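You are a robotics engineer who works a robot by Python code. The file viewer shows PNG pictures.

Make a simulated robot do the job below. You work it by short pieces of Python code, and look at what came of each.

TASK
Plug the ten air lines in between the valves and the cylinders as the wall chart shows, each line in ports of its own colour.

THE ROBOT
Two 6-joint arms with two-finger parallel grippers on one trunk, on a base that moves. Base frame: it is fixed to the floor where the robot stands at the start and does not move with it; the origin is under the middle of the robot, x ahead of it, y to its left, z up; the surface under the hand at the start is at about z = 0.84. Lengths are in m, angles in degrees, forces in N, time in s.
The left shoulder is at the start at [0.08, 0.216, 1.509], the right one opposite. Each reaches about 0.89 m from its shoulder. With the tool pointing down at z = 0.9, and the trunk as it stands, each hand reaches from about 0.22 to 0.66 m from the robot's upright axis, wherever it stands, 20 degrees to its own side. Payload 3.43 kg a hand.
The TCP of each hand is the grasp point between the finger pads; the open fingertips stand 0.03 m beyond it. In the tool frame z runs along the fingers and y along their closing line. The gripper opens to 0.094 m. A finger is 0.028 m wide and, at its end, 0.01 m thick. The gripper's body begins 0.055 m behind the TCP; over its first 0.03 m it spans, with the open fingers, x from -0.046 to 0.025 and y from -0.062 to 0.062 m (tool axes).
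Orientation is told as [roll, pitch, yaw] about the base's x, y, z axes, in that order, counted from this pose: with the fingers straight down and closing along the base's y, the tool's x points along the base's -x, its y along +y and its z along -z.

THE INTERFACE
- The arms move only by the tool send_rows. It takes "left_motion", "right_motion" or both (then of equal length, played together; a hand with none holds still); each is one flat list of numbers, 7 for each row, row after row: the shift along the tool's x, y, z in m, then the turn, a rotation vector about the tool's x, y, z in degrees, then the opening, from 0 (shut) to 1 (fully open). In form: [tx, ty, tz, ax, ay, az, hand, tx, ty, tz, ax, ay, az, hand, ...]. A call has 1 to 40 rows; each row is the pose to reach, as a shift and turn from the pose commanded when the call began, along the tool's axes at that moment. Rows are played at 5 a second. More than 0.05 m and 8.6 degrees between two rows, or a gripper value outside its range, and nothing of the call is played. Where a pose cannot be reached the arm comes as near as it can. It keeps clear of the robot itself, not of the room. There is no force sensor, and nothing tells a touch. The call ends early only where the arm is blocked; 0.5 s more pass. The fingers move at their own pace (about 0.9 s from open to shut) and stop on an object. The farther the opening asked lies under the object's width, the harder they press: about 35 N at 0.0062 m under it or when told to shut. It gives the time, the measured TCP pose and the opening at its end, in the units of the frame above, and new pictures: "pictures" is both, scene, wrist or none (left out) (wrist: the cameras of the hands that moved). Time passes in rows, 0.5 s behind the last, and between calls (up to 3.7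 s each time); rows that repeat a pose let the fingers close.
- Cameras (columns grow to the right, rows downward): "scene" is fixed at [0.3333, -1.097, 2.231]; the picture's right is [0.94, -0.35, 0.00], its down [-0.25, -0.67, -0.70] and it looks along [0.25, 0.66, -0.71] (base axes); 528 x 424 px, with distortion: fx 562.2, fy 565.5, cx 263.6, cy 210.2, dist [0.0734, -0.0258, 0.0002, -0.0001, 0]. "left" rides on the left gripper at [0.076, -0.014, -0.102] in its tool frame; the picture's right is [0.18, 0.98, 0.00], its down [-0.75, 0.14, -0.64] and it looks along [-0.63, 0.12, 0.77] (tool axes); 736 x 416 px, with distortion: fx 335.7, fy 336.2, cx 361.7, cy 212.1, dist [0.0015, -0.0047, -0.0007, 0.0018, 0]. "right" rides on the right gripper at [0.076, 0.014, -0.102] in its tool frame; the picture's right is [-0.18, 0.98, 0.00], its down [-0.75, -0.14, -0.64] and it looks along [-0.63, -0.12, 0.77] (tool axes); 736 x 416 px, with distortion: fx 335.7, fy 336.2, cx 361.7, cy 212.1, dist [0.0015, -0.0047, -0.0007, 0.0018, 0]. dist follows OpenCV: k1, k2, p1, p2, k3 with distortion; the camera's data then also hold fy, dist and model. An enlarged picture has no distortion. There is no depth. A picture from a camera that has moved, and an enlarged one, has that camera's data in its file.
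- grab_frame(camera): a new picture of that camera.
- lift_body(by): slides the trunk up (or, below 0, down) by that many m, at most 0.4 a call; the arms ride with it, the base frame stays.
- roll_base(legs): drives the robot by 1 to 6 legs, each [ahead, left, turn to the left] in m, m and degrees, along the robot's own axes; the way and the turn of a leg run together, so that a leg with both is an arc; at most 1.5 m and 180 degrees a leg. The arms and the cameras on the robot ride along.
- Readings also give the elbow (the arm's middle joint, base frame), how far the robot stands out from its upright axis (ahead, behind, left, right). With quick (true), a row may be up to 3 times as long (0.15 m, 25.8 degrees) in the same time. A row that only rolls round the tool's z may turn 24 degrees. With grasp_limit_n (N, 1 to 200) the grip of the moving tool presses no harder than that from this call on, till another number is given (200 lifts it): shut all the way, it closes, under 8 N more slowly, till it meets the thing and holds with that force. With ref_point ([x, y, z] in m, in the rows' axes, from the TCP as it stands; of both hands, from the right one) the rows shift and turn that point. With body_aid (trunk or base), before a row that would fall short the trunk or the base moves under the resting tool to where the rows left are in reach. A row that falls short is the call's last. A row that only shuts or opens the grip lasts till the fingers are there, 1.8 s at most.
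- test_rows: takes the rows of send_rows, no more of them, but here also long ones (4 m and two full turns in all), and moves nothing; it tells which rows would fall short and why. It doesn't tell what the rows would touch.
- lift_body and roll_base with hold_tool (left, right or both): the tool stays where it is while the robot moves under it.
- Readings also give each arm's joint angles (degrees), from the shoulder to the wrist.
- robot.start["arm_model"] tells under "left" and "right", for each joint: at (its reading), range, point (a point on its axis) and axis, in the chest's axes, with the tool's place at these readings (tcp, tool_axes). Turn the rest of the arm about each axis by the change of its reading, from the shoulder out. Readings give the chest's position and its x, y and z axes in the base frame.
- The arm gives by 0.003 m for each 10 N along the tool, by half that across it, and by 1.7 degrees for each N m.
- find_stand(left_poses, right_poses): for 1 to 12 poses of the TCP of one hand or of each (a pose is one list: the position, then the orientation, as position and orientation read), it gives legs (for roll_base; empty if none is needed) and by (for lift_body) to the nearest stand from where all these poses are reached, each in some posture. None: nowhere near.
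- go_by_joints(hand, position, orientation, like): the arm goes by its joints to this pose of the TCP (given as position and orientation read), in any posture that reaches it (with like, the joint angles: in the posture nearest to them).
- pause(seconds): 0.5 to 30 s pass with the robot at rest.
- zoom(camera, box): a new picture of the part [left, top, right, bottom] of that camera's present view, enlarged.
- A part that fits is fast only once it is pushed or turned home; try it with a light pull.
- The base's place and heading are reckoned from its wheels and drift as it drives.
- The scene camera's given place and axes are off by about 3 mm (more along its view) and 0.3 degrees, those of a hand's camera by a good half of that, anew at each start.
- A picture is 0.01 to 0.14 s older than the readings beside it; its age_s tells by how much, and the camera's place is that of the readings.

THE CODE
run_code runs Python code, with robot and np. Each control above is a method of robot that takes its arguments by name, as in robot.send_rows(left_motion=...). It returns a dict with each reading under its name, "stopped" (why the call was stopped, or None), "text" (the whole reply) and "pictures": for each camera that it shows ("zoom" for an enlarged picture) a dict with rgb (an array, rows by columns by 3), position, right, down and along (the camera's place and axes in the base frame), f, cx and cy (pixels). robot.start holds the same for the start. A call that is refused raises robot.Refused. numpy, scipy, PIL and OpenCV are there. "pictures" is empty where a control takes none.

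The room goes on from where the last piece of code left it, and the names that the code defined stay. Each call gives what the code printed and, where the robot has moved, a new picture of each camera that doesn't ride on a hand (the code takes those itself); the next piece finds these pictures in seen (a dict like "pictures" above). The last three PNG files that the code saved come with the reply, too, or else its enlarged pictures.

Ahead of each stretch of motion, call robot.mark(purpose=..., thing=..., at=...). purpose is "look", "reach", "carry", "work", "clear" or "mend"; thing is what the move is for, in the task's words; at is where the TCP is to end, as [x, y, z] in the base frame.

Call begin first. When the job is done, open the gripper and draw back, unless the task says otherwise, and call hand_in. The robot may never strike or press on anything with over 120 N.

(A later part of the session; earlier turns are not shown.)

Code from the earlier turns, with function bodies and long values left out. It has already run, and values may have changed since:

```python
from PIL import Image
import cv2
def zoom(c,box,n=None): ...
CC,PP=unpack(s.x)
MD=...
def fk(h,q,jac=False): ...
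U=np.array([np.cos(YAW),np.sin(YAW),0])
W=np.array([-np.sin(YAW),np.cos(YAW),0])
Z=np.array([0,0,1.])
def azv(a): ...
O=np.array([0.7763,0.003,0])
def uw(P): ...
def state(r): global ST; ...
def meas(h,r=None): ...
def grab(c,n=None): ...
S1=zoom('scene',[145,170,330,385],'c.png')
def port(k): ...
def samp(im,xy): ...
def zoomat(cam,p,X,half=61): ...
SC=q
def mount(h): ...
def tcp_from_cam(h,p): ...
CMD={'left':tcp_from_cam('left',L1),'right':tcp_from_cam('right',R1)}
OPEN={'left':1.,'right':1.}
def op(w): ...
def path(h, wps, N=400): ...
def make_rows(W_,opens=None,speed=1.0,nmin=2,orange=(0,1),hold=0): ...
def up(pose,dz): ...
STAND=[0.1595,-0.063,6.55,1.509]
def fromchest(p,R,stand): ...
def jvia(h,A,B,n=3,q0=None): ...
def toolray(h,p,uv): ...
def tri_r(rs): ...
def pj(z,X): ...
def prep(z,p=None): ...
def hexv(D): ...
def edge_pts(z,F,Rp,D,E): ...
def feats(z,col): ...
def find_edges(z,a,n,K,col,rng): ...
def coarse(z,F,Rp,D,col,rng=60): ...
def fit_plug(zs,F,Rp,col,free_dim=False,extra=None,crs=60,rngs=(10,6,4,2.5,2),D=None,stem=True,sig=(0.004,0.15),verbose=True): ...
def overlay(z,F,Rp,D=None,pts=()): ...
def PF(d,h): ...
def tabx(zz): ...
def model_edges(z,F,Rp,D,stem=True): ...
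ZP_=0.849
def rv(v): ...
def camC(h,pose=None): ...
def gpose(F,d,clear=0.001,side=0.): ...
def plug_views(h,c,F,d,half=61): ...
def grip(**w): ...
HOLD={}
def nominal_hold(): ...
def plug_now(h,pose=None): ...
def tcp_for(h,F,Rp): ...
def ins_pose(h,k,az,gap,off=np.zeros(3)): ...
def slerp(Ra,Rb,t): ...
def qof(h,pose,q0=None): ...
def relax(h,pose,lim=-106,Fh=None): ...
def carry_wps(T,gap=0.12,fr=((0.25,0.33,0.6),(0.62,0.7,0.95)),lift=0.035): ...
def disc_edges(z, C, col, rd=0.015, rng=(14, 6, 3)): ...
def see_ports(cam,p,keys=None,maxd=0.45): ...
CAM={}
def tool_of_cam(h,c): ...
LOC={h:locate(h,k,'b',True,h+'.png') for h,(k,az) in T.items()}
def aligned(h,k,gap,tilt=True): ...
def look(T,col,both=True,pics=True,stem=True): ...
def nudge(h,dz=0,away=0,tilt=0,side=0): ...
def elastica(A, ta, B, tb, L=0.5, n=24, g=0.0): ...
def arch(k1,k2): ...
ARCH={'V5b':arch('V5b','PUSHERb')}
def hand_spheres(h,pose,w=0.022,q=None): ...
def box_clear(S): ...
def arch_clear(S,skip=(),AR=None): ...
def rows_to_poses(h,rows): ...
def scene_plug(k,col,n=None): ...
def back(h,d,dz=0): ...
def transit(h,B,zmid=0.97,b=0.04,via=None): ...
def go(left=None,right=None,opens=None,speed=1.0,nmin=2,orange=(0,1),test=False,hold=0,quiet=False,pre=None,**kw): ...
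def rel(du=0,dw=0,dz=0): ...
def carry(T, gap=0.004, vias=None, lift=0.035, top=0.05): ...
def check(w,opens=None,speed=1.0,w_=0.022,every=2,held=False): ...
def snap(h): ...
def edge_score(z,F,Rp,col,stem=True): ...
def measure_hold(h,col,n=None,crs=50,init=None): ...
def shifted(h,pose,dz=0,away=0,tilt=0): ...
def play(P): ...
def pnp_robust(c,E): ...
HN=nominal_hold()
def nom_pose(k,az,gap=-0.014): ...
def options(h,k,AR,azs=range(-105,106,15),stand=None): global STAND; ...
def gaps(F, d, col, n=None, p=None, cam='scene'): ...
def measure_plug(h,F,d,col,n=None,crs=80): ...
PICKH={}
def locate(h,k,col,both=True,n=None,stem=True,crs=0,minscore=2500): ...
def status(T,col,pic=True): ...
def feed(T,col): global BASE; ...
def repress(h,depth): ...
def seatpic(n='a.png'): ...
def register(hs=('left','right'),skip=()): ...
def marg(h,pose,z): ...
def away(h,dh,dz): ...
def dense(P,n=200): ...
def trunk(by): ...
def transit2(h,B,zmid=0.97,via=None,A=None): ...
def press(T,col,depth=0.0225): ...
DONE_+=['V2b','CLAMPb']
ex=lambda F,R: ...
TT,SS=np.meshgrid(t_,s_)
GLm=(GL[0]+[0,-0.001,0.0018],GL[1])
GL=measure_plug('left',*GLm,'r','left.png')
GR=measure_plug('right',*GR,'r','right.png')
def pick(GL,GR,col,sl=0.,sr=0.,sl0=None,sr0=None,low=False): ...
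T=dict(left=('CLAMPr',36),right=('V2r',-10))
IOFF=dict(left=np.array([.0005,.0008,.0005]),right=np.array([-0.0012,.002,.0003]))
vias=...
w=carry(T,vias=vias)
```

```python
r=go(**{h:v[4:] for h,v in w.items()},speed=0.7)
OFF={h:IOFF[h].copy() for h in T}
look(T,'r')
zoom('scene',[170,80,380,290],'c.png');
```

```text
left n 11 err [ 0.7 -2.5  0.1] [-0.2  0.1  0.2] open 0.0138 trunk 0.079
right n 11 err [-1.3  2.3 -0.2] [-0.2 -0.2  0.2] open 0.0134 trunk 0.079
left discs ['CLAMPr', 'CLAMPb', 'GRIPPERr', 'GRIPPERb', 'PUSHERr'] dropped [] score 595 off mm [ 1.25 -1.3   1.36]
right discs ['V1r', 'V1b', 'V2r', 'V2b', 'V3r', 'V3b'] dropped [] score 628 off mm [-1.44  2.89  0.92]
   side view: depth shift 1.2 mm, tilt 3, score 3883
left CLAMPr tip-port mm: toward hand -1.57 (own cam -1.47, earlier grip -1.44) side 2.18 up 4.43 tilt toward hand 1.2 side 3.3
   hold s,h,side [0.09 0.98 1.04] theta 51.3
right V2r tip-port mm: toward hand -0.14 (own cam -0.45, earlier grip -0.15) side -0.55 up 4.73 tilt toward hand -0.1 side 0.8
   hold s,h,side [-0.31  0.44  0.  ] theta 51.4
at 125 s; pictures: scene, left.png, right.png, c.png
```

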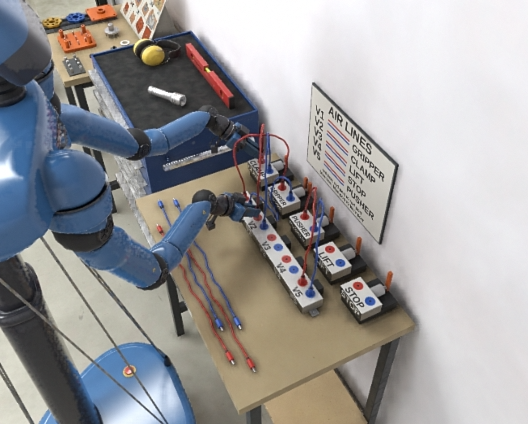

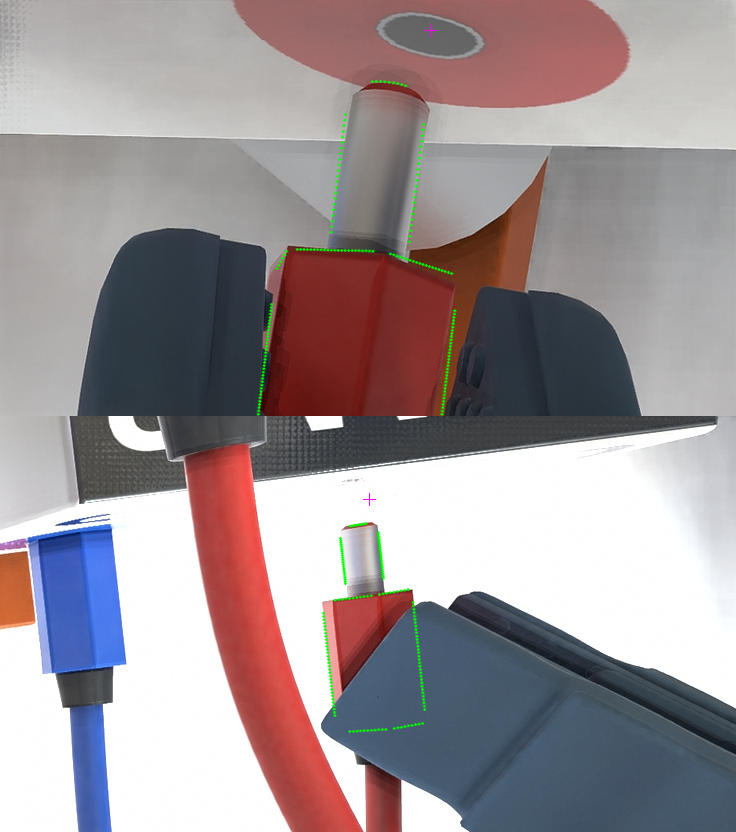

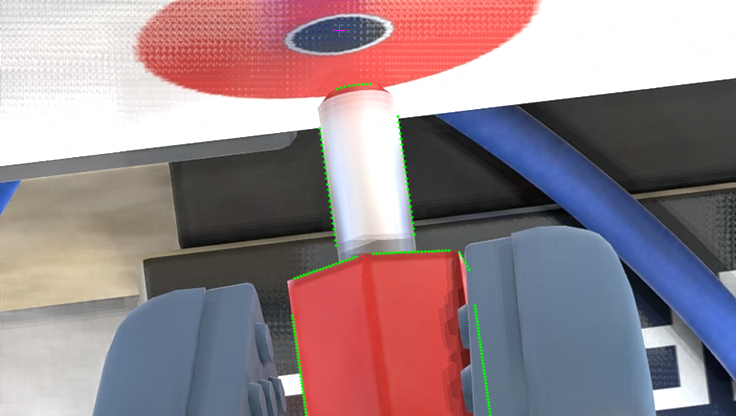

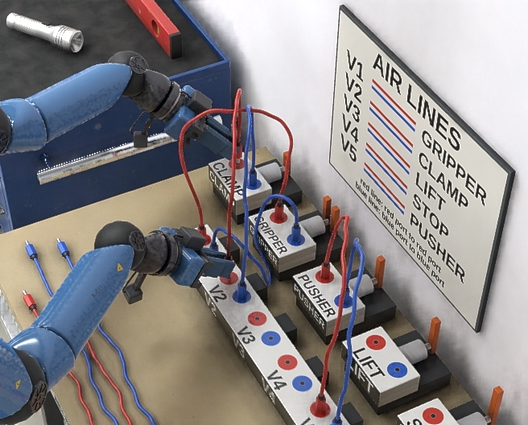

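```python
HOLD['left']=PICKH['left']
LOC['left']=locate('left','CLAMPr','r',False,'left.png');F,Rp,(p,R)=LOC['left'];HOLD['left']=(R.T@(F-p),R.T@Rp);print((HOLD['left'][0]-HN[0])@HN[1]*1e3)
z=prep(zoomat('right',CAM['right'],F),CAM['right']);Image.fromarray(overlay(z,F,Rp)).save('a.png')
```

```text
left CLAMPr tip-port mm: toward hand -1.36 (own cam -1.24, earlier grip -1.39) side 1.85 up 4.73 tilt toward hand 0.3 side 0.7
[-0.2172  1.372   0.7668]
at 125 s; pictures: left.png, a.png
```

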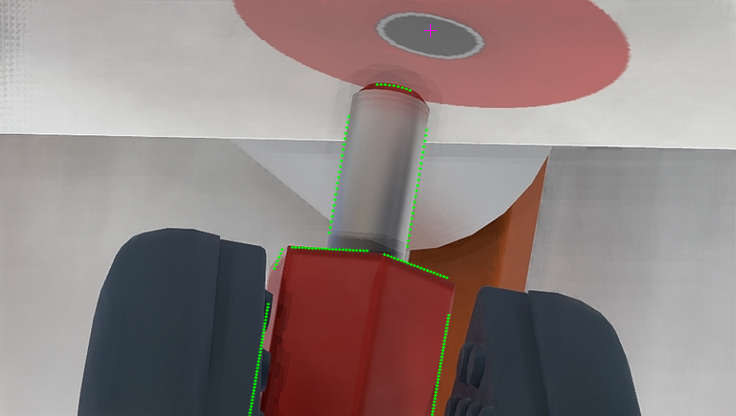

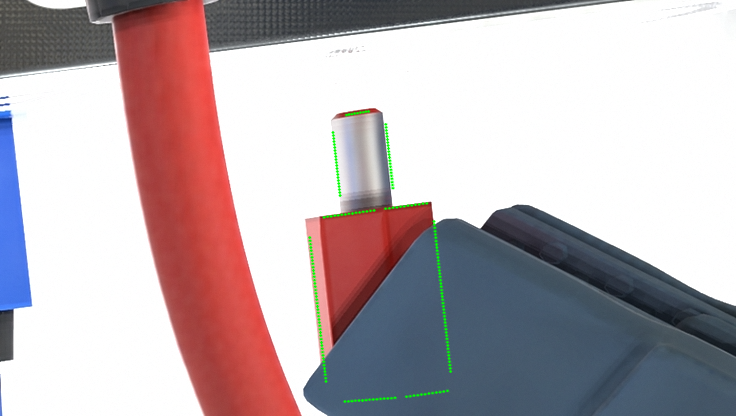

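```python
F,Rp,pose=LOC['left'];LOC['left']=(F+0.0002*CAM['left']['right'],Rp,pose)
feed(T,'r')
```

```text
left n 5 err [-1.1 -1.   2.1] [-0.2 -0.4  0.2] open 0.0138 trunk 0.079
right n 5 err [-3.3  1.9  0.7] [-0.  -0.3  0.3] open 0.0134 trunk 0.079
left discs ['CLAMPr', 'CLAMPb', 'GRIPPERr', 'GRIPPERb'] dropped [] score 496 off mm [ 0.34 -0.65  2.28]
right discs ['V1r', 'V1b', 'V2r', 'V3r', 'V3b'] dropped ['V2b'] score 597 off mm [-2.2   2.55  1.87]
left CLAMPr tip (if no slip) toward 0.75 side -0.16 up -4.36 tilt -0.4 -0.2
right V2r tip (if no slip) toward 0.71 side -0.08 up -4.49 tilt -0.1 -0.2
at 126 s; pictures: scene, st.png
```

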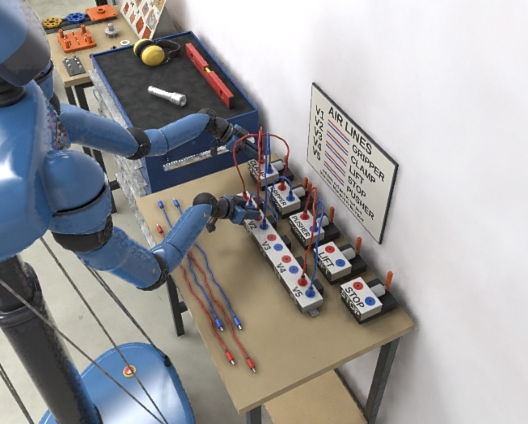

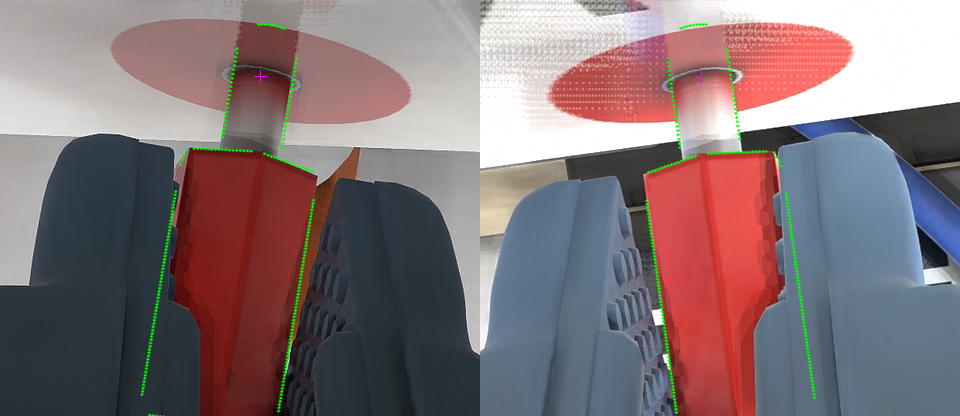

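```python
press(T,'r')
for k,c in (('L7','r'),('R7','r')):
    G=scene_plug(k,c)
    if k[0]=='L': GL=G
    else: GR=G
Image.fromarray(np.hstack([gaps(GL[0],W,'r'),gaps(GR[0],-W,'r')])).save('a.png')
```

```text
left err [ 0.3 -1.9 -2.4] open 0.0137 None
right err [-2.1  1.7 -2.1] open 0.0134 None
left discs ['CLAMPb', 'GRIPPERr'] dropped [] score 238 off mm [ 1.99 -0.98 -1.28]
right discs ['V1r', 'V1b', 'V2r', 'V2b', 'V3r', 'V3b'] dropped [] score 591 off mm [-1.16  3.03 -1.37]
left CLAMPr tip (if no slip) toward -0.13 side -0.38 up -14.08 tilt 0.1 -0.2
right V2r tip (if no slip) toward 0.30 side -0.18 up -13.89 tilt 0.3 -0.2
fit n [22] of [77] rms 0.73 
L7 [0.5093 0.2034 0.849 ] [-0.2428  0.2291  0.849 ] -0.01373102066171261
fit n [81] of [93] rms 0.34 
R7 [ 0.5677 -0.3675  0.849 ] [-0.2488 -0.3447  0.849 ] 0.000528269536789235
  s -0.016 hose centres (mm along u): [-37.2, -23.0]
  s -0.023 hose centres (mm along u): [-31.1]
  s -0.03 hose centres (mm along u): [-40.1]
  s -0.016 hose centres (mm along u): []
  s -0.023 hose centres (mm along u): []
  s -0.03 hose centres (mm along u): []
at 128 s; pictures: scene, st.png, a.png
```

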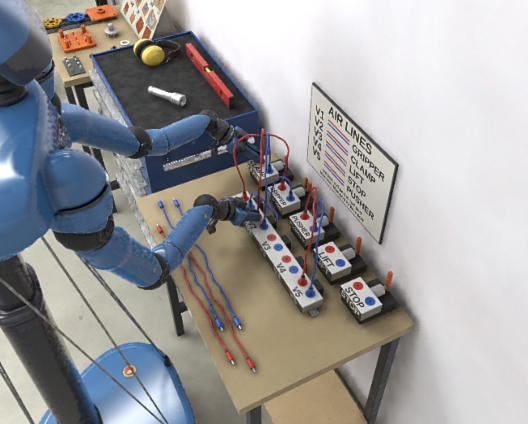

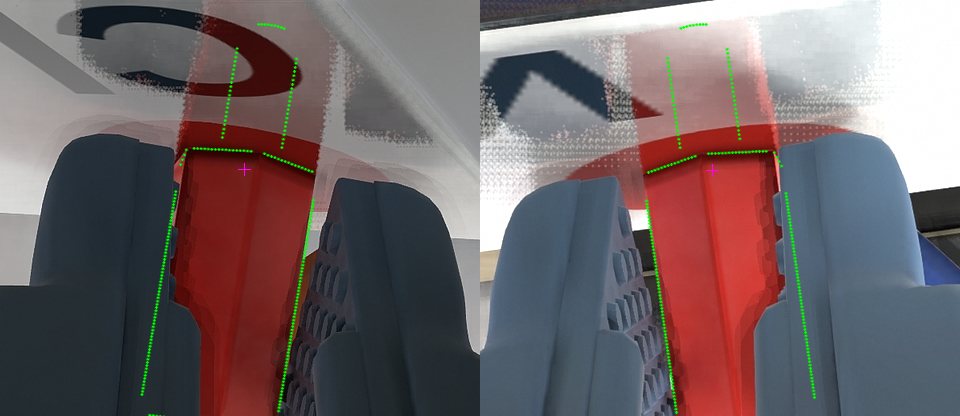

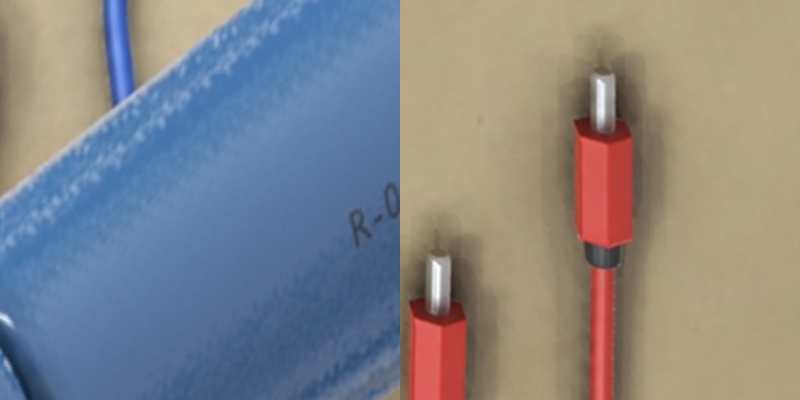

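```python
DONE_+=['V2r','CLAMPr'];ARCH['V2r']=arch('V2r','CLAMPr')
def old_plug(zz,k,col):
    d=W if k[0]=='L' else -W;F=PP[k]-0.0138*d;F[2]=ZP_
    ex=lambda F,R:np.r_[(F[2]-ZP_)/1e-4,R[2,0]/0.005,R[2,2]/0.01,(R[:,0]@U)/0.01]
    F,Rp,_=fit_plug([zz],F,PF(d,Z),col,None,ex,crs=8,rngs=(3,2,2));print(k,F,uw(F))
    X=F+SS[...,None]*d+TT[...,None]*U;X[...,2]=0.8455;uv=pj(zz,X.reshape(-1,3)).reshape(*SS.shape,2).astype(np.float32)
    return F,cv2.remap(np.asarray(zz['rgb']),uv[...,0],uv[...,1],cv2.INTER_LINEAR)
F,im=old_plug(prep(S1,SC),'L7','r');Image.fromarray(im).save('a.png')
POFF=dict(left=np.array([0.001,0.0,0.0]),right=np.array([0.0012,-0.001,0.0005]))
GL=(F+POFF['left'],W.copy());GR=(GR[0]+POFF['right'],-W)
w=dict(left=transit2('left',gpose(*GL,0.017,0.0),A=back('left',0.04,0.005),via=[rel(-0.03,0.03),rel(-0.03,0.03)]),right=transit2('right',gpose(*GR,0.017),A=back('right',0.04,0.005),via=[rel(-0.04,0.0),rel(-0.02,0)]))
check(w)
```

```text
fit n [53] of [53] rms 0.44 
L7 [0.5038 0.1895 0.849 ] [-0.2499  0.2159  0.849 ]
 0 | l m 47 box  22 arch  13 V2r | r m 65 box  20 arch  13 V2r | hands 183
 2 | l m 47 box  38 arch  39 V2r | r m 60 box  41 arch  37 V2b | hands 177
 4 | l m 38 box  50 arch  68 V2r | r m 52 box  64 arch  68 V2b | hands 177
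 6 | l m 27 box  65 arch  94 V1r | r m 41 box  90 arch 114 V2b | hands 185
 8 | l m 16 box  86 arch  96 V1r | r m 33 box  92 arch 173 V2b | hands 200
10 | l m 11 box  94 arch  99 V1r | r m 29 box  91 arch 167 V5r | hands 223
12 | l m  8 box  89 arch  98 V1r | r m 25 box  86 arch 169 V5r | hands 238
14 | l m  8 box  81 arch 101 V1r | r m 22 box  77 arch 181 V5r | hands 239
16 | l m  7 box  73 arch 113 V1r | r m 20 box  70 arch 192 V5b | hands 225
18 | l m  8 box  67 arch 138 V1r | r m 17 box  66 arch 186 V5b | hands 196
20 | l m  7 box  61 arch 166 V1r | r m 14 box  62 arch 183 V5b | hands 171
22 | l m  5 box  52 arch 182 V1r | r m 14 box  55 arch 181 V5b | hands 154
24 | l m  4 box  34 arch 182 V2r | r m 16 box  35 arch 179 V5b | hands 143
25 | l m  3 box  20 arch 176 V2r | r m 18 box  21 arch 178 V5b | hands 140
at 128 s; pictures: a.png
```

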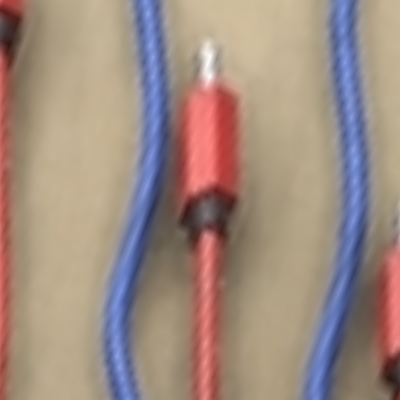

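```python
GL=scene_plug('L9','r');GR=scene_plug('R9','r')
Image.fromarray(np.hstack([gaps(GL[0],W,'r'),gaps(GR[0],-W,'r')])).save('a.png')
GL=(GL[0]+POFF['left'],W.copy());GR=(GR[0]+POFF['right'],-W)
w=dict(left=transit2('left',gpose(*GL,0.018,0.0),A=back('left',0.04,0.005),via=[rel(-0.02,0.02),rel(-0.02,0.02)]),right=transit2('right',gpose(*GR,0.018),A=back('right',0.04,0.005),via=[rel(-0.03,0.0),rel(-0.01,0)]))
check(w,every=3)
go(**w,pre=dict(left=0.021,right=0.021),speed=0.95,test=True)
```

```text
fit n [51] of [75] rms 0.34 
L9 [0.447  0.2277 0.849 ] [-0.302   0.2602  0.849 ] -0.01933186840216137
fit n [77] of [91] rms 0.29 
R9 [ 0.5216 -0.3271  0.849 ] [-0.2901 -0.2994  0.849 ] 0.022077475788085523
  s -0.016 hose centres (mm along u): [39.1]
  s -0.023 hose centres (mm along u): [40.0]
  s -0.03 hose centres (mm along u): [43.1]
  s -0.016 hose centres (mm along u): []
  s -0.023 hose centres (mm along u): []
  s -0.03 hose centres (mm along u): []
 0 | l m 47 box  21 arch  13 V2r | r m 65 box  20 arch  12 V2r | hands 183
 3 | l m 43 box  41 arch  52 V2r | r m 57 box  50 arch  50 V2b | hands 175
 6 | l m 27 box  62 arch  98 V1r | r m 41 box  89 arch 112 V2b | hands 180
 9 | l m 12 box  93 arch 112 V1r | r m 29 box  92 arch 187 V5r | hands 198
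12 | l m  7 box  90 arch 121 V1r | r m 22 box  86 arch 187 V5r | hands 220
15 | l m  8 box  78 arch 137 V1r | r m 16 box  74 arch 204 V5r | hands 218
18 | l m  8 box  69 arch 169 V1r | r m 11 box  67 arch 216 V5r | hands 191
21 | l m  6 box  61 arch 205 V1r | r m  7 box  62 arch 218 V5b | hands 159
24 | l m  4 box  41 arch 216 V1r | r m  9 box  42 arch 217 V5b | hands 141
25 | l m  5 box  21 arch 217 V1r | r m 12 box  22 arch 216 V5b | hands 140
rows 28 every row is in reach
at 128 s; pictures: scene, a.png
```

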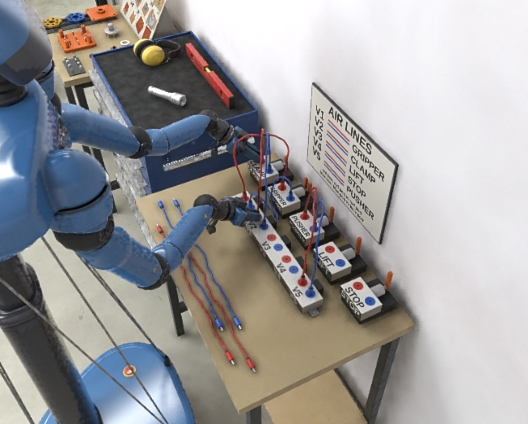

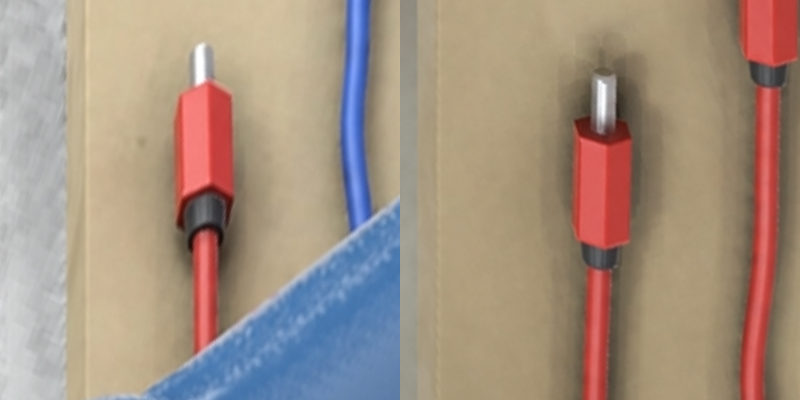

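```python
robot.mark(purpose='reach',thing='red air line for V3 to LIFT',at=[float(x) for x in gpose(*GL)[0]])
r=go(**w,pre=dict(left=0.021,right=0.021),speed=0.95)
print(GL[0],GR[0])
GL=measure_plug('left',*GL,'r','left.png');GR=measure_plug('right',*GR,'r','right.png')
zoom('scene',[190,100,400,340],'c.png');
```

```text
left n 28 err [0.8 0.1 0.8] [-0.2  0.1 -0.5] open 0.0208 trunk 0.079
right n 28 err [-0.2  0.6 -1.2] [-0.2  0.1 -0.4] open 0.0212 trunk 0.079
[0.448  0.2277 0.849 ] [ 0.5228 -0.3281  0.8495]
fit n [186, 137] of [251, 286] rms 0.19 
left plug [0.4485 0.227  0.8485] d [-0.1378  0.9905  0.0021] h [ 0.014  -0.0001  0.9999]
fit n [187, 159] of [254, 289] rms 0.25 
right plug [ 0.5222 -0.3271  0.8502] d [ 0.1353 -0.9907  0.0146] h [-0.0305  0.0105  0.9995]
at 135 s; pictures: scene, left.png, right.png, c.png
```

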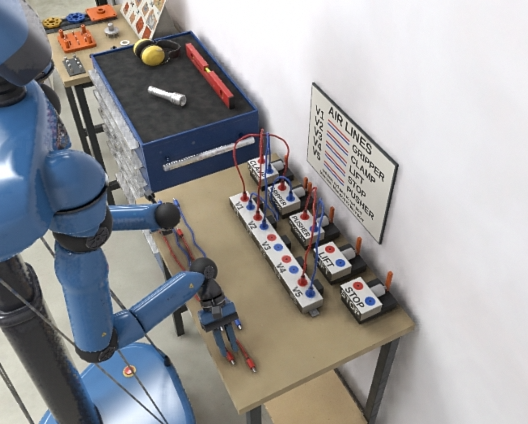

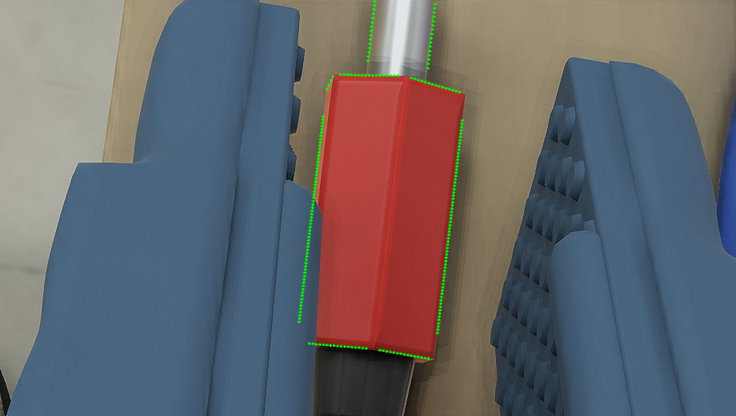

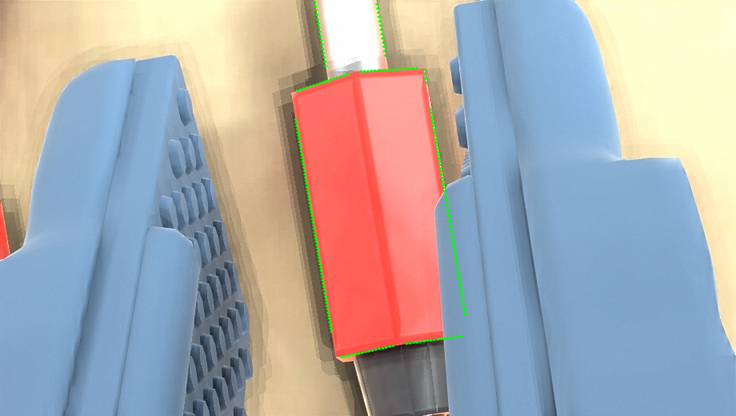

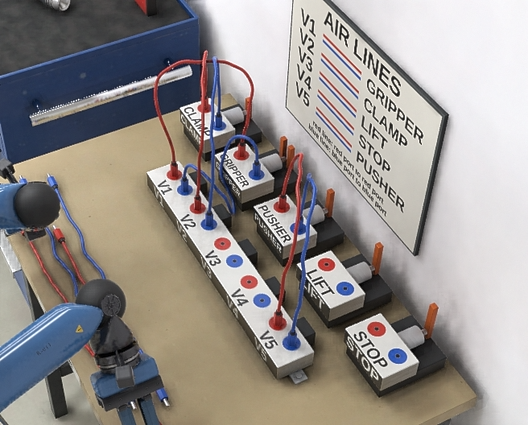

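```python
pick(GL,GR,'r',0,0)
zc=prep(zoom('scene',[280,165,368,310]),SC);im=np.ascontiguousarray(zc['rgb']).copy()
nrm=rel(0.84,-0.54)
for k,c,lean in (('V5b',(0,255,0),0.012),('V5r',(255,255,0),0.014)):
    C=arch(k,'PUSHER'+k[-1]);t=np.linspace(0,np.pi,len(C));C=C+np.outer(np.sin(t)**1.5*lean,nrm);ARCH[k]=C
    for p in pj(zc,C): cv2.circle(im,(int(p[0]),int(p[1])),1,c,-1)
Image.fromarray(im).resize((1056,850)).save('a.png')
for az in (-72,-76,-80,-84):
    st_=[0.1595,-0.063,6.55,1.29];old=list(STAND);STAND[:]=st_;s=''
    for gap in (-0.014,0.02,0.05,0.08,0.11,0.14):
        STAND[3]=1.29+max(gap,0);S,q,m=hand_spheres('right',nom_pose('LIFTr',az,gap),0.021,MD['right']['at']);s+=' [m%d a%d b%d]'%(m,arch_clear(S)[0]*1e3,box_clear(S[20:])*1e3)
    STAND[:]=old;print(az,s)
```

```text
left open 0.0136 err [-0.9 -1.9  1.3] None
fit n [145, 116] of [277, 316] rms 0.22 
left held: offset s,h,side mm [1.44 0.9  0.27] theta 50.75 yaw 0.3 roll -0.58
right open 0.0137 err [-1.6 -0.1 -2.2] None
fit n [150, 136] of [278, 316] rms 0.23 
right held: offset s,h,side mm [0.2  0.9  0.06] theta 51.35 yaw 0.59 roll 0.03
-72  [m28 a10 b23] [m27 a2 b55] [m27 a-3 b68] [m27 a-7 b68] [m27 a-3 b68] [m27 a15 b68]
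-76  [m28 a16 b20] [m26 a9 b53] [m26 a4 b61] [m26 a-1 b61] [m26 a1 b61] [m26 a19 b61]
-80  [m27 a22 b18] [m26 a16 b52] [m26 a12 b55] [m26 a4 b55] [m26 a7 b55] [m26 a23 b55]
-84  [m-99 a29 b18] [m10 a23 b49] [m10 a17 b49] [m10 a11 b49] [m10 a13 b49] [m10 a25 b49]
at 137 s; pictures: scene, left.png, right.png, a.png
```

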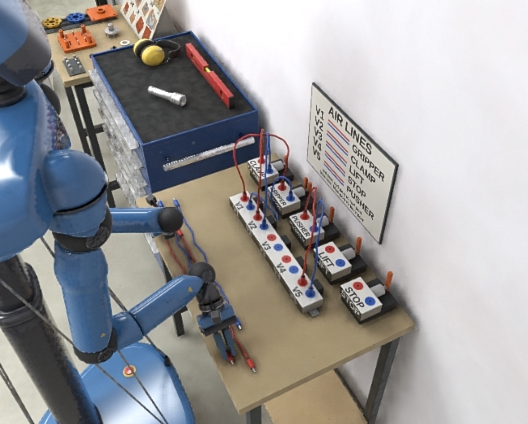

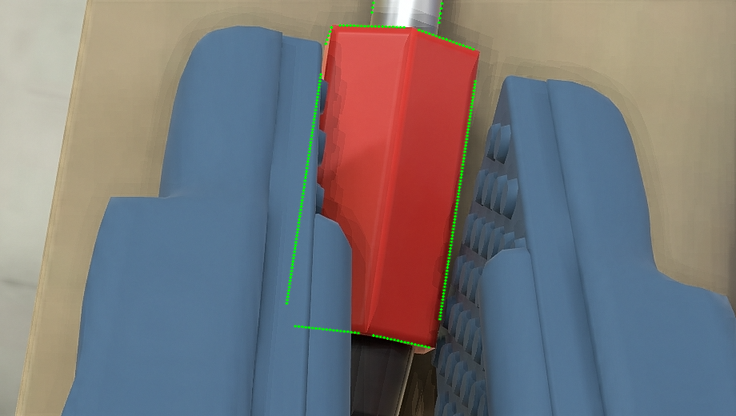

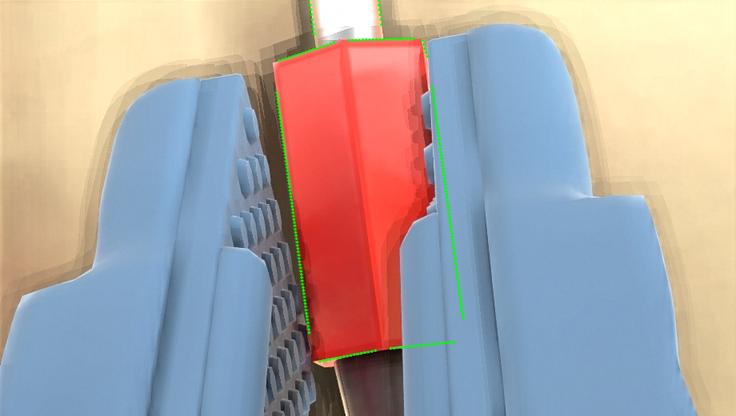

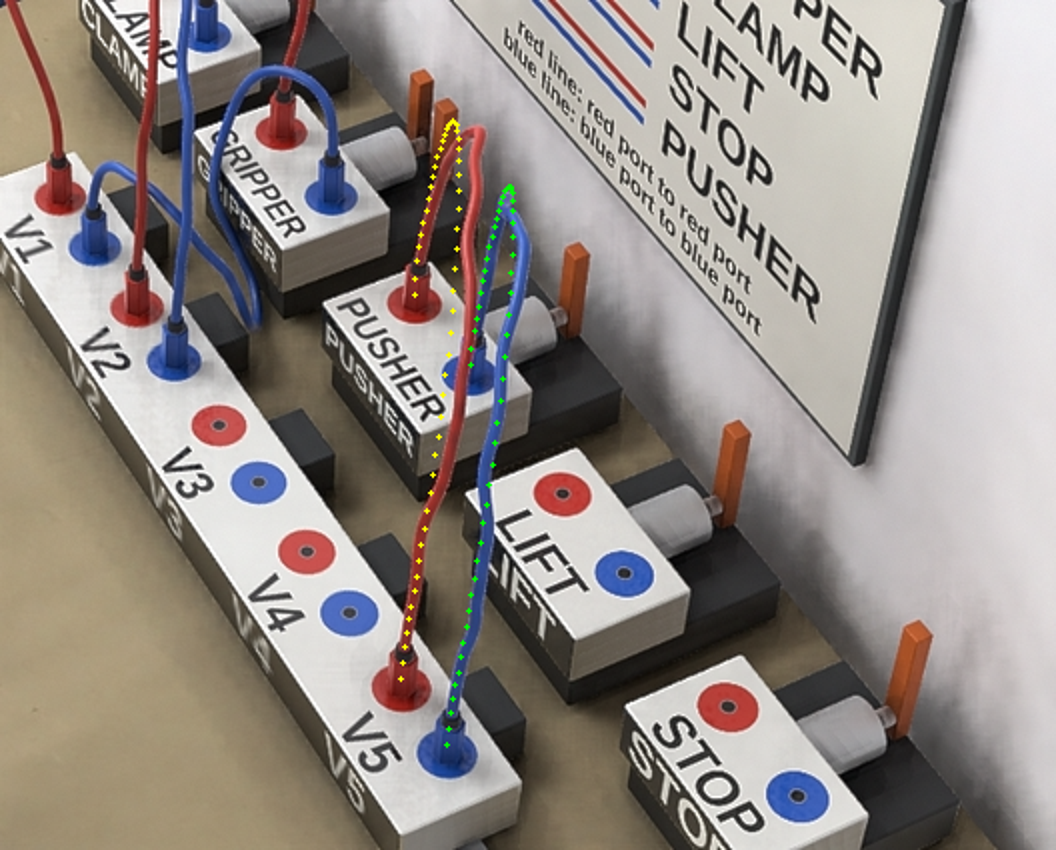

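```python
def carry_high(T,vias,ends,lift=0.035):
    out={};A={h:plug_now(h) for h in T};mid=0.5*(A['left'][0]+A['right'][0])
    for h,(k,az) in T.items():
        Fa,Ra=A[h];Rb=PF(-Z,azv(az));inw=(mid-Fa)/np.linalg.norm(mid-Fa)
        P1=relax(h,tcp_for(h,Fa+lift*Z+0.006*inw,Ra),-108,HOLD[h][0]);PB=tcp_for(h,port(k)+0.014*Z+ends[h]-IOFF[h],Rb);qa=qof(h,P1)[0];qb=qof(h,PB,qa)[0];w=[P1]
        for (u,w_,z),b in vias[h]:
            F=O+rel(u,w_,z);R=fromchest(*fk(h,qa+(qb-qa)*b),STAND)[1] if b<1 else PB[1]
            w.append(relax(h,(F-R@HOLD[h][0],R),-106,HOLD[h][0]))
        out[h]=w+[PB]
    return out
T=dict(left=('V3r',10),right=('LIFTr',-78))
IOFF=dict(left=np.array([.0003,-.0003,.0005]),right=np.array([-0.0005,.002,.0003]))
vias=dict(left=[((-0.26,0.2,0.95),0.48),((-0.19,0.08,1.01),0.85),((-0.1,0.035,1.05),1.0)],
          right=[((-0.24,-0.305,0.95),0.48),((-0.13,-0.335,1.01),0.85),((0.03,-0.32,1.07),1.0)])
w=carry_high(T,vias,dict(left=0.16*Z+0.02*azv(10),right=0.16*Z+0.05*azv(-78)))
check(w,held=True,speed=0.95)
go(**w,speed=0.95,test=True)
```

```text
0 | l m  7 box  16 arch 221 V1r | r m 12 box  17 arch 221 V5b | hands 135 | span 486 hose 285 V5b
 2 | l m  7 box  42 arch 223 V1r | r m  8 box  43 arch 223 V5b | hands 138 | span 477 hose 284 V5b
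 4 | l m  8 box  58 arch 222 V1r | r m  7 box  60 arch 224 V5b | hands 157 | span 470 hose 281 V5b
 6 | l m 10 box  71 arch 220 V1r | r m  9 box  73 arch 224 V5b | hands 192 | span 464 hose 273 V1r
 8 | l m 15 box  81 arch 219 V1r | r m 11 box  82 arch 225 V5b | hands 241 | span 460 hose 259 V1r
10 | l m 14 box  90 arch 220 V1r | r m 11 box  90 arch 227 V5b | hands 279 | span 455 hose 242 V1r
12 | l m 11 box 103 arch 220 V1r | r m  9 box 103 arch 230 V5b | hands 297 | span 447 hose 228 V1r
14 | l m  9 box 120 arch 210 V1r | r m  7 box 119 arch 214 V5b | hands 298 | span 430 hose 220 V1r
16 | l m 10 box 138 arch 206 V1r | r m  8 box 136 arch 194 V5b | hands 287 | span 411 hose 201 V5b
18 | l m 11 box 155 arch 182 V2b | r m  8 box 156 arch 167 V5b | hands 285 | span 396 hose 177 V5b
20 | l m 14 box 176 arch 154 V2b | r m  7 box 167 arch 130 V5b | hands 290 | span 386 hose 141 V5b
22 | l m 17 box 170 arch 129 V2b | r m  7 box 159 arch 110 V5b | hands 294 | span 380 hose 124 V5b
24 | l m 22 box 163 arch 105 V2b | r m 10 box 146 arch 101 V5b | hands 295 | span 366 hose 115 V5b
26 | l m 26 box 159 arch  87 V2b | r m 13 box 110 arch  79 V5b | hands 282 | span 329 hose 91 V5b
28 | l m 29 box 159 arch  74 V2b | r m 17 box  84 arch  54 V5b | hands 260 | span 285 hose 67 V5b
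30 | l m 32 box 159 arch  67 V2b | r m 20 box  69 arch  40 V5b | hands 220 | span 245 hose 52 V5b
rows 31 every row is in reach
at 137 s; pictures: scene
```

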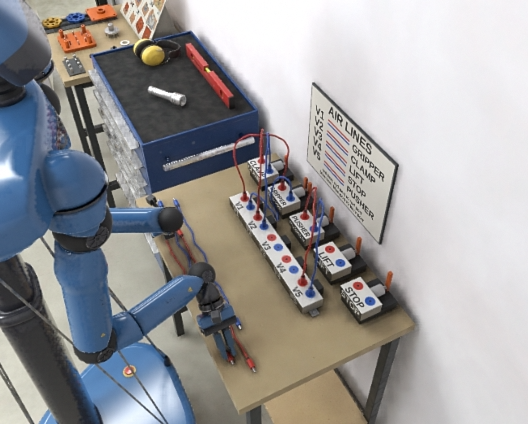

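```python
robot.mark(purpose='carry',thing='red air line from V3 to LIFT',at=[float(x) for x in nom_pose('V3r',10,0.004)[0]])
r=go(**{h:v[:3] for h,v in w.items()},speed=0.95)
zoom('scene',[150,100,400,340],'c.png');
```

```text
left n 20 err [-0.6 -2.  -0.4] [-0.2 -0.2 -0. ] open 0.0136 trunk 0.079
right n 20 err [-1.1  0.7 -1.7] [-0.1  0.1  0.3] open 0.0137 trunk 0.079
at 141 s; pictures: scene, c.png
```

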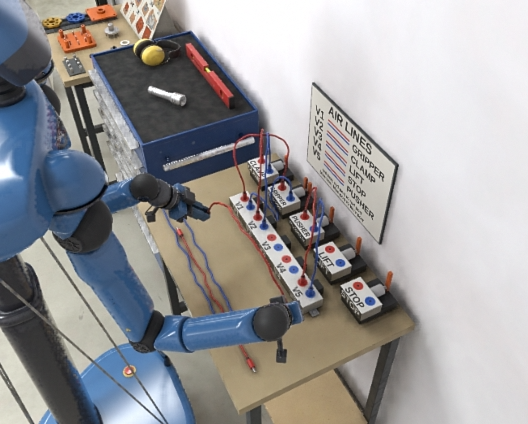

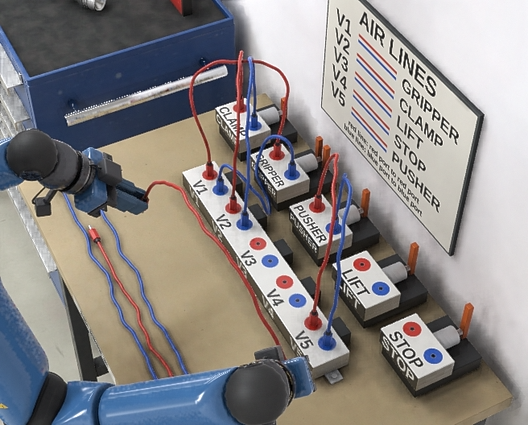

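```python
PL=grab('left','a.png');PR=grab('right','b.png')
zc=prep(zoom('scene',[150,100,400,340]),SC);im=np.ascontiguousarray(zc['rgb']).copy()
(Fa,Ra),(Fb,Rb)=plug_now('left'),plug_now('right');C=elastica(Fa-0.034*Ra[:,0],-Ra[:,0],Fb-0.034*Rb[:,0],-Rb[:,0])
for p in pj(zc,C): cv2.circle(im,(int(p[0]),int(p[1])),1,(0,255,0),-1)
Image.fromarray(im).save('c.png');print(-Ra[:,0]@np.c_[U,W,Z],-Rb[:,0]@np.c_[U,W,Z],uw(C[25]))
```

```text
[ 0.0856 -0.2683  0.9595] [-0.1871  0.3227  0.9278] [-0.1677 -0.1309  1.164 ]
at 141 s; pictures: a.png, b.png, c.png
```

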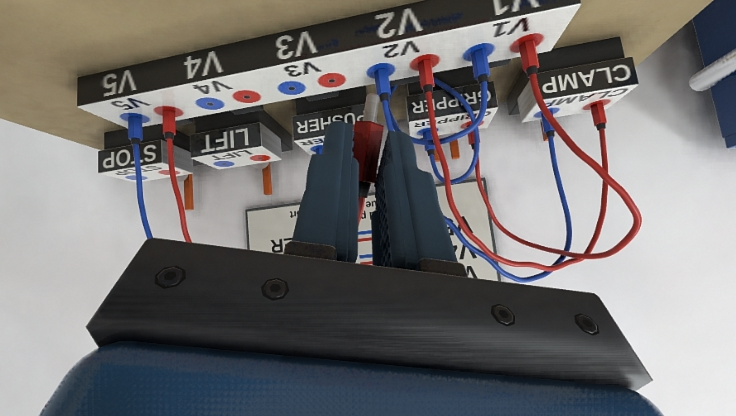

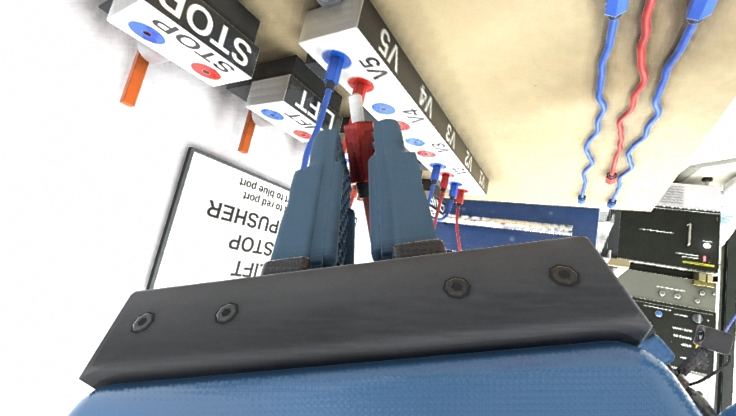

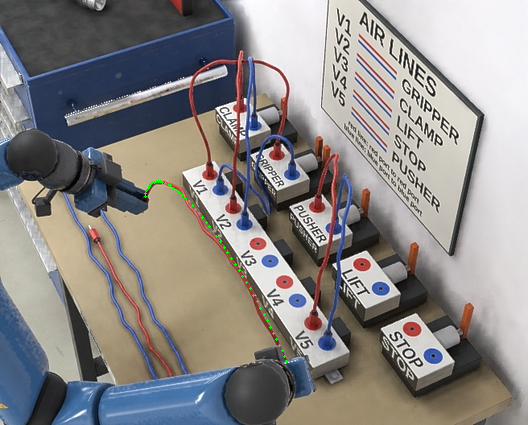

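```python
r=go(**{h:v[3:] for h,v in w.items()},speed=0.85)
zc=prep(zoom('scene',[200,100,420,340]),SC);im=np.ascontiguousarray(zc['rgb']).copy()
(Fa,Ra),(Fb,Rb)=plug_now('left'),plug_now('right');C=elastica(Fa-0.034*Ra[:,0],-Ra[:,0],Fb-0.034*Rb[:,0],-Rb[:,0])
for p in pj(zc,C): cv2.circle(im,(int(p[0]),int(p[1])),1,(0,255,0),-1)
Image.fromarray(im).save('c.png');grab('left','a.png');grab('right','b.png')
old=list(STAND)
for dz in (0,-0.04,-0.08,-0.11,-0.14):
    STAND[3]=old[3]+dz;s=''
    for h in T:
        S,q,m=hand_spheres(h,up(CMD[h],dz),0.0135);s+=' | m%d box %d arch %d %s elbow z %.3f'%(m,box_clear(S)*1e3,arch_clear(S)[0]*1e3,arch_clear(S)[1],S[-1,2])
    print(dz,s)
STAND[:]=old
```

```text
left n 13 err [-1.3 -2.7  0.1] [-0.1  0.1 -0.2] open 0.0136 trunk 0.079
right n 13 err [-2.3 -0.3 -0.9] [-0.2 -0.2 -0.3] open 0.0137 trunk 0.079
0  | m32 box 179 arch 67 V2b elbow z 1.076 | m20 box 69 arch 40 V5b elbow z 1.243
-0.04  | m32 box 139 arch 53 V2b elbow z 1.036 | m20 box 69 arch 42 V5b elbow z 1.203
-0.08  | m32 box 99 arch 42 V2b elbow z 0.996 | m20 box 69 arch 31 V5b elbow z 1.163
-0.11  | m32 box 69 arch 37 V2b elbow z 0.966 | m20 box 68 arch 26 V5b elbow z 1.133
-0.14  | m32 box 39 arch 34 V2b elbow z 0.936 | m20 box 38 arch 24 V5b elbow z 1.103
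at 145 s; pictures: scene, c.png, a.png, b.png
```

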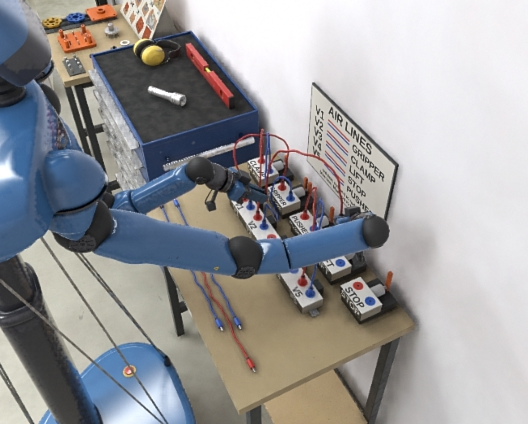

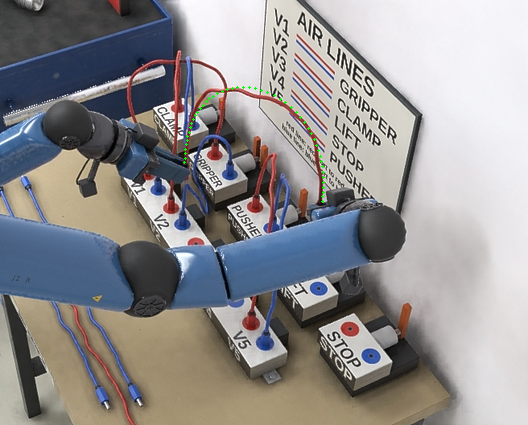

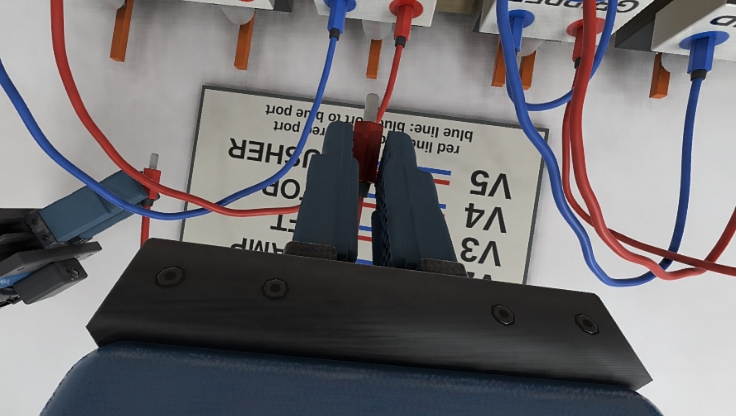

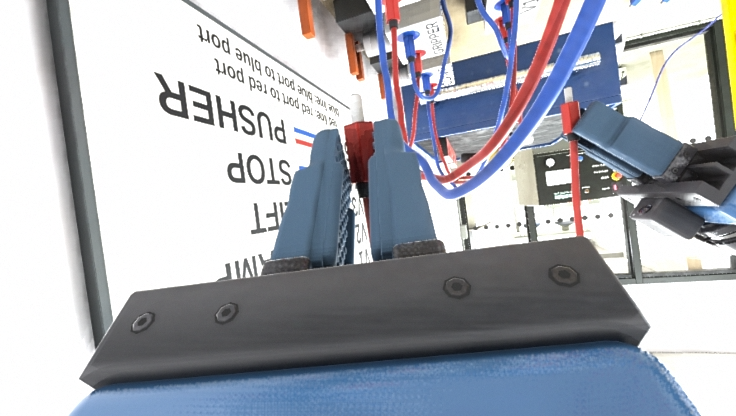

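```python
trunk(-0.14)
def hover(h,gap): k,az=T[h];return tcp_for(h,port(k)+Z*(0.014+gap)-IOFF[h],PF(-Z,azv(az)))
w=dict(left=[up(hover('left',0.004),0.010),hover('left',0.004)],right=[up(hover('right',0.004),0.010),hover('right',0.004)])
check(w,held=True,speed=0.5,every=1)
r=go(**w,speed=0.45)
OFF={h:IOFF[h].copy() for h in T}
look(T,'r')
zoom('scene',[220,130,420,340],'c.png');
```

```text
left err [-0.  -2.2  0.3]
right err [-1.8  0.1 -1.4]
None [-0.621, 0.219]
 0 | l m 34 box  19 arch  32 V2b | r m 21 box  19 arch  17 V5b | hands 201 | span 225 hose 8 V5b
 1 | l m 35 box  17 arch  31 V2b | r m 23 box  17 arch  15 V5b | hands 181 | span 206 hose 9 V5b
 2 | l m 37 box  14 arch  29 V2b | r m 24 box  14 arch  14 V5b | hands 173 | span 198 hose 8 V5b
 3 | l m 38 box   3 arch  28 V2b | r m 26 box   3 arch  16 V5b | hands 173 | span 198 hose 3 V5b
left n 5 err [ 0.1 -1.9  1.2] [-0.1  0.1 -0.2] open 0.0136 trunk 0.219
right n 5 err [-1.5  0.1 -0.7] [-0.1 -0.1 -0. ] open 0.0137 trunk 0.219
left discs ['V2r', 'V2b', 'V3r', 'V3b', 'V4r', 'V4b'] dropped [] score 689 off mm [ 0.23 -0.97  2.15]
right discs ['V2r', 'V2b', 'V3r', 'V3b', 'GRIPPERb', 'PUSHERr', 'PUSHERb', 'LIFTr', 'LIFTb'] dropped [] score 881 off mm [-2.1   1.73  0.25]
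   side view: depth shift 0.3 mm, tilt -1, score 8675
left V3r tip-port mm: toward hand 0.24 (own cam 0.53, earlier grip 0.39) side 0.66 up 5.47 tilt toward hand 0.2 side -0.1
   hold s,h,side [1.43 0.81 0.42] theta 50.5
   side view: depth shift 0.3 mm, tilt -1, score 6082
right LIFTr tip-port mm: toward hand 0.03 (own cam 0.64, earlier grip 0.41) side -1.24 up 3.91 tilt toward hand -0.4 side 0.6
   hold s,h,side [ 0.25  0.61 -0.05] theta 51.0
at 148 s; pictures: scene, left.png, right.png, c.png
```

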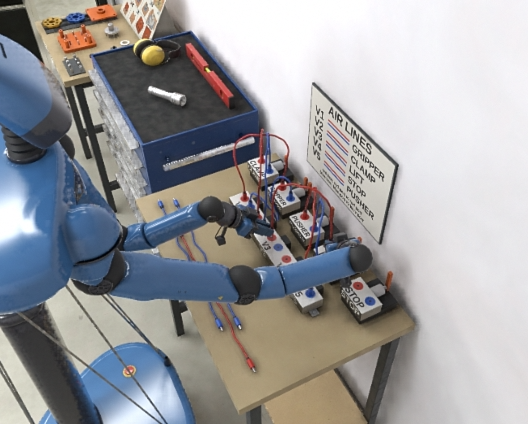

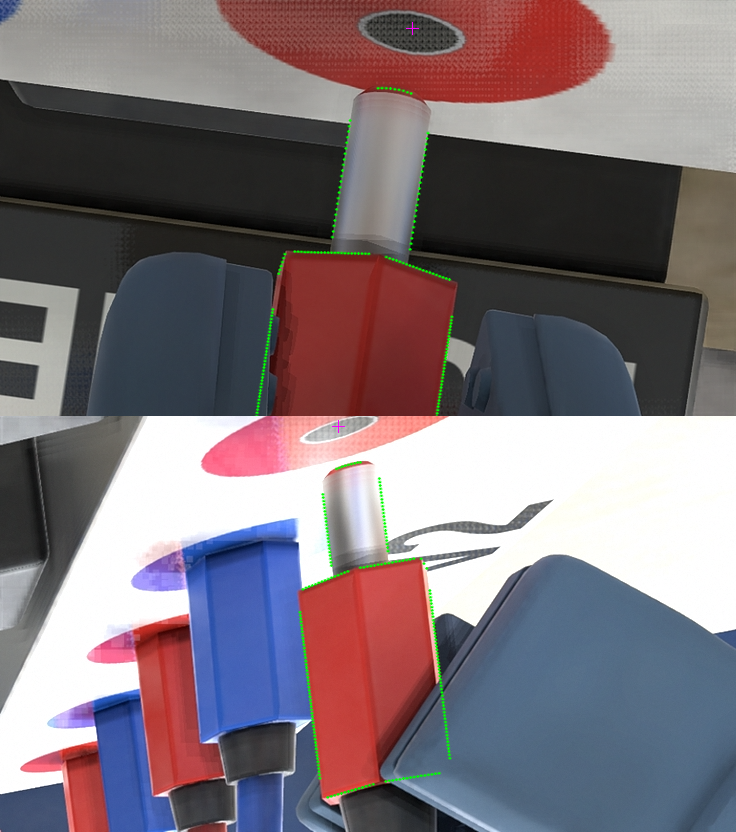

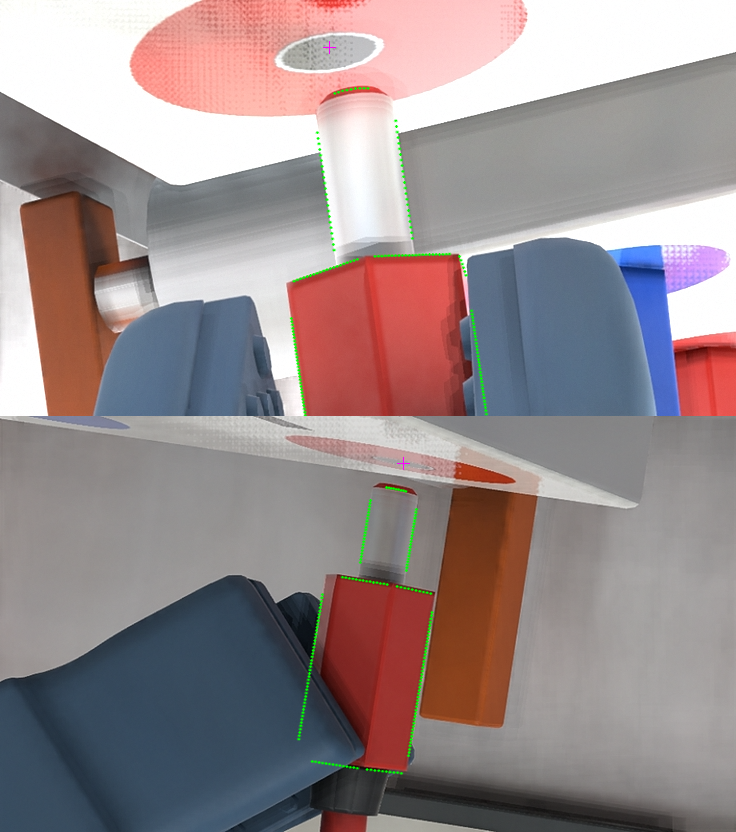

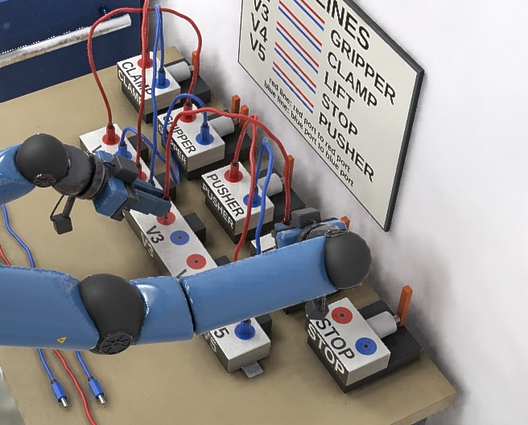

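```python
feed(T,'r')
```

```text
left n 5 err [-1.  -1.9  2.3] [-0.2 -0.5 -0.2] open 0.0136 trunk 0.219
right n 5 err [-3.3 -0.4  2. ] [ 0.2 -0.1 -0.1] open 0.0137 trunk 0.219
left discs ['V1b', 'V2r', 'V2b', 'V3r', 'V3b', 'V4r', 'V4b'] dropped [] score 739 off mm [-0.21 -0.98  3.48]
right discs ['V2r', 'V2b', 'V3r', 'V3b', 'PUSHERr', 'PUSHERb', 'LIFTr', 'LIFTb'] dropped [] score 871 off mm [-2.12  2.42  1.7 ]
left V3r tip (if no slip) toward -0.01 side 0.06 up -3.92 tilt -0.6 0.1
right LIFTr tip (if no slip) toward -0.94 side -0.03 up -3.89 tilt -0.3 0.1
at 150 s; pictures: scene, st.png
```

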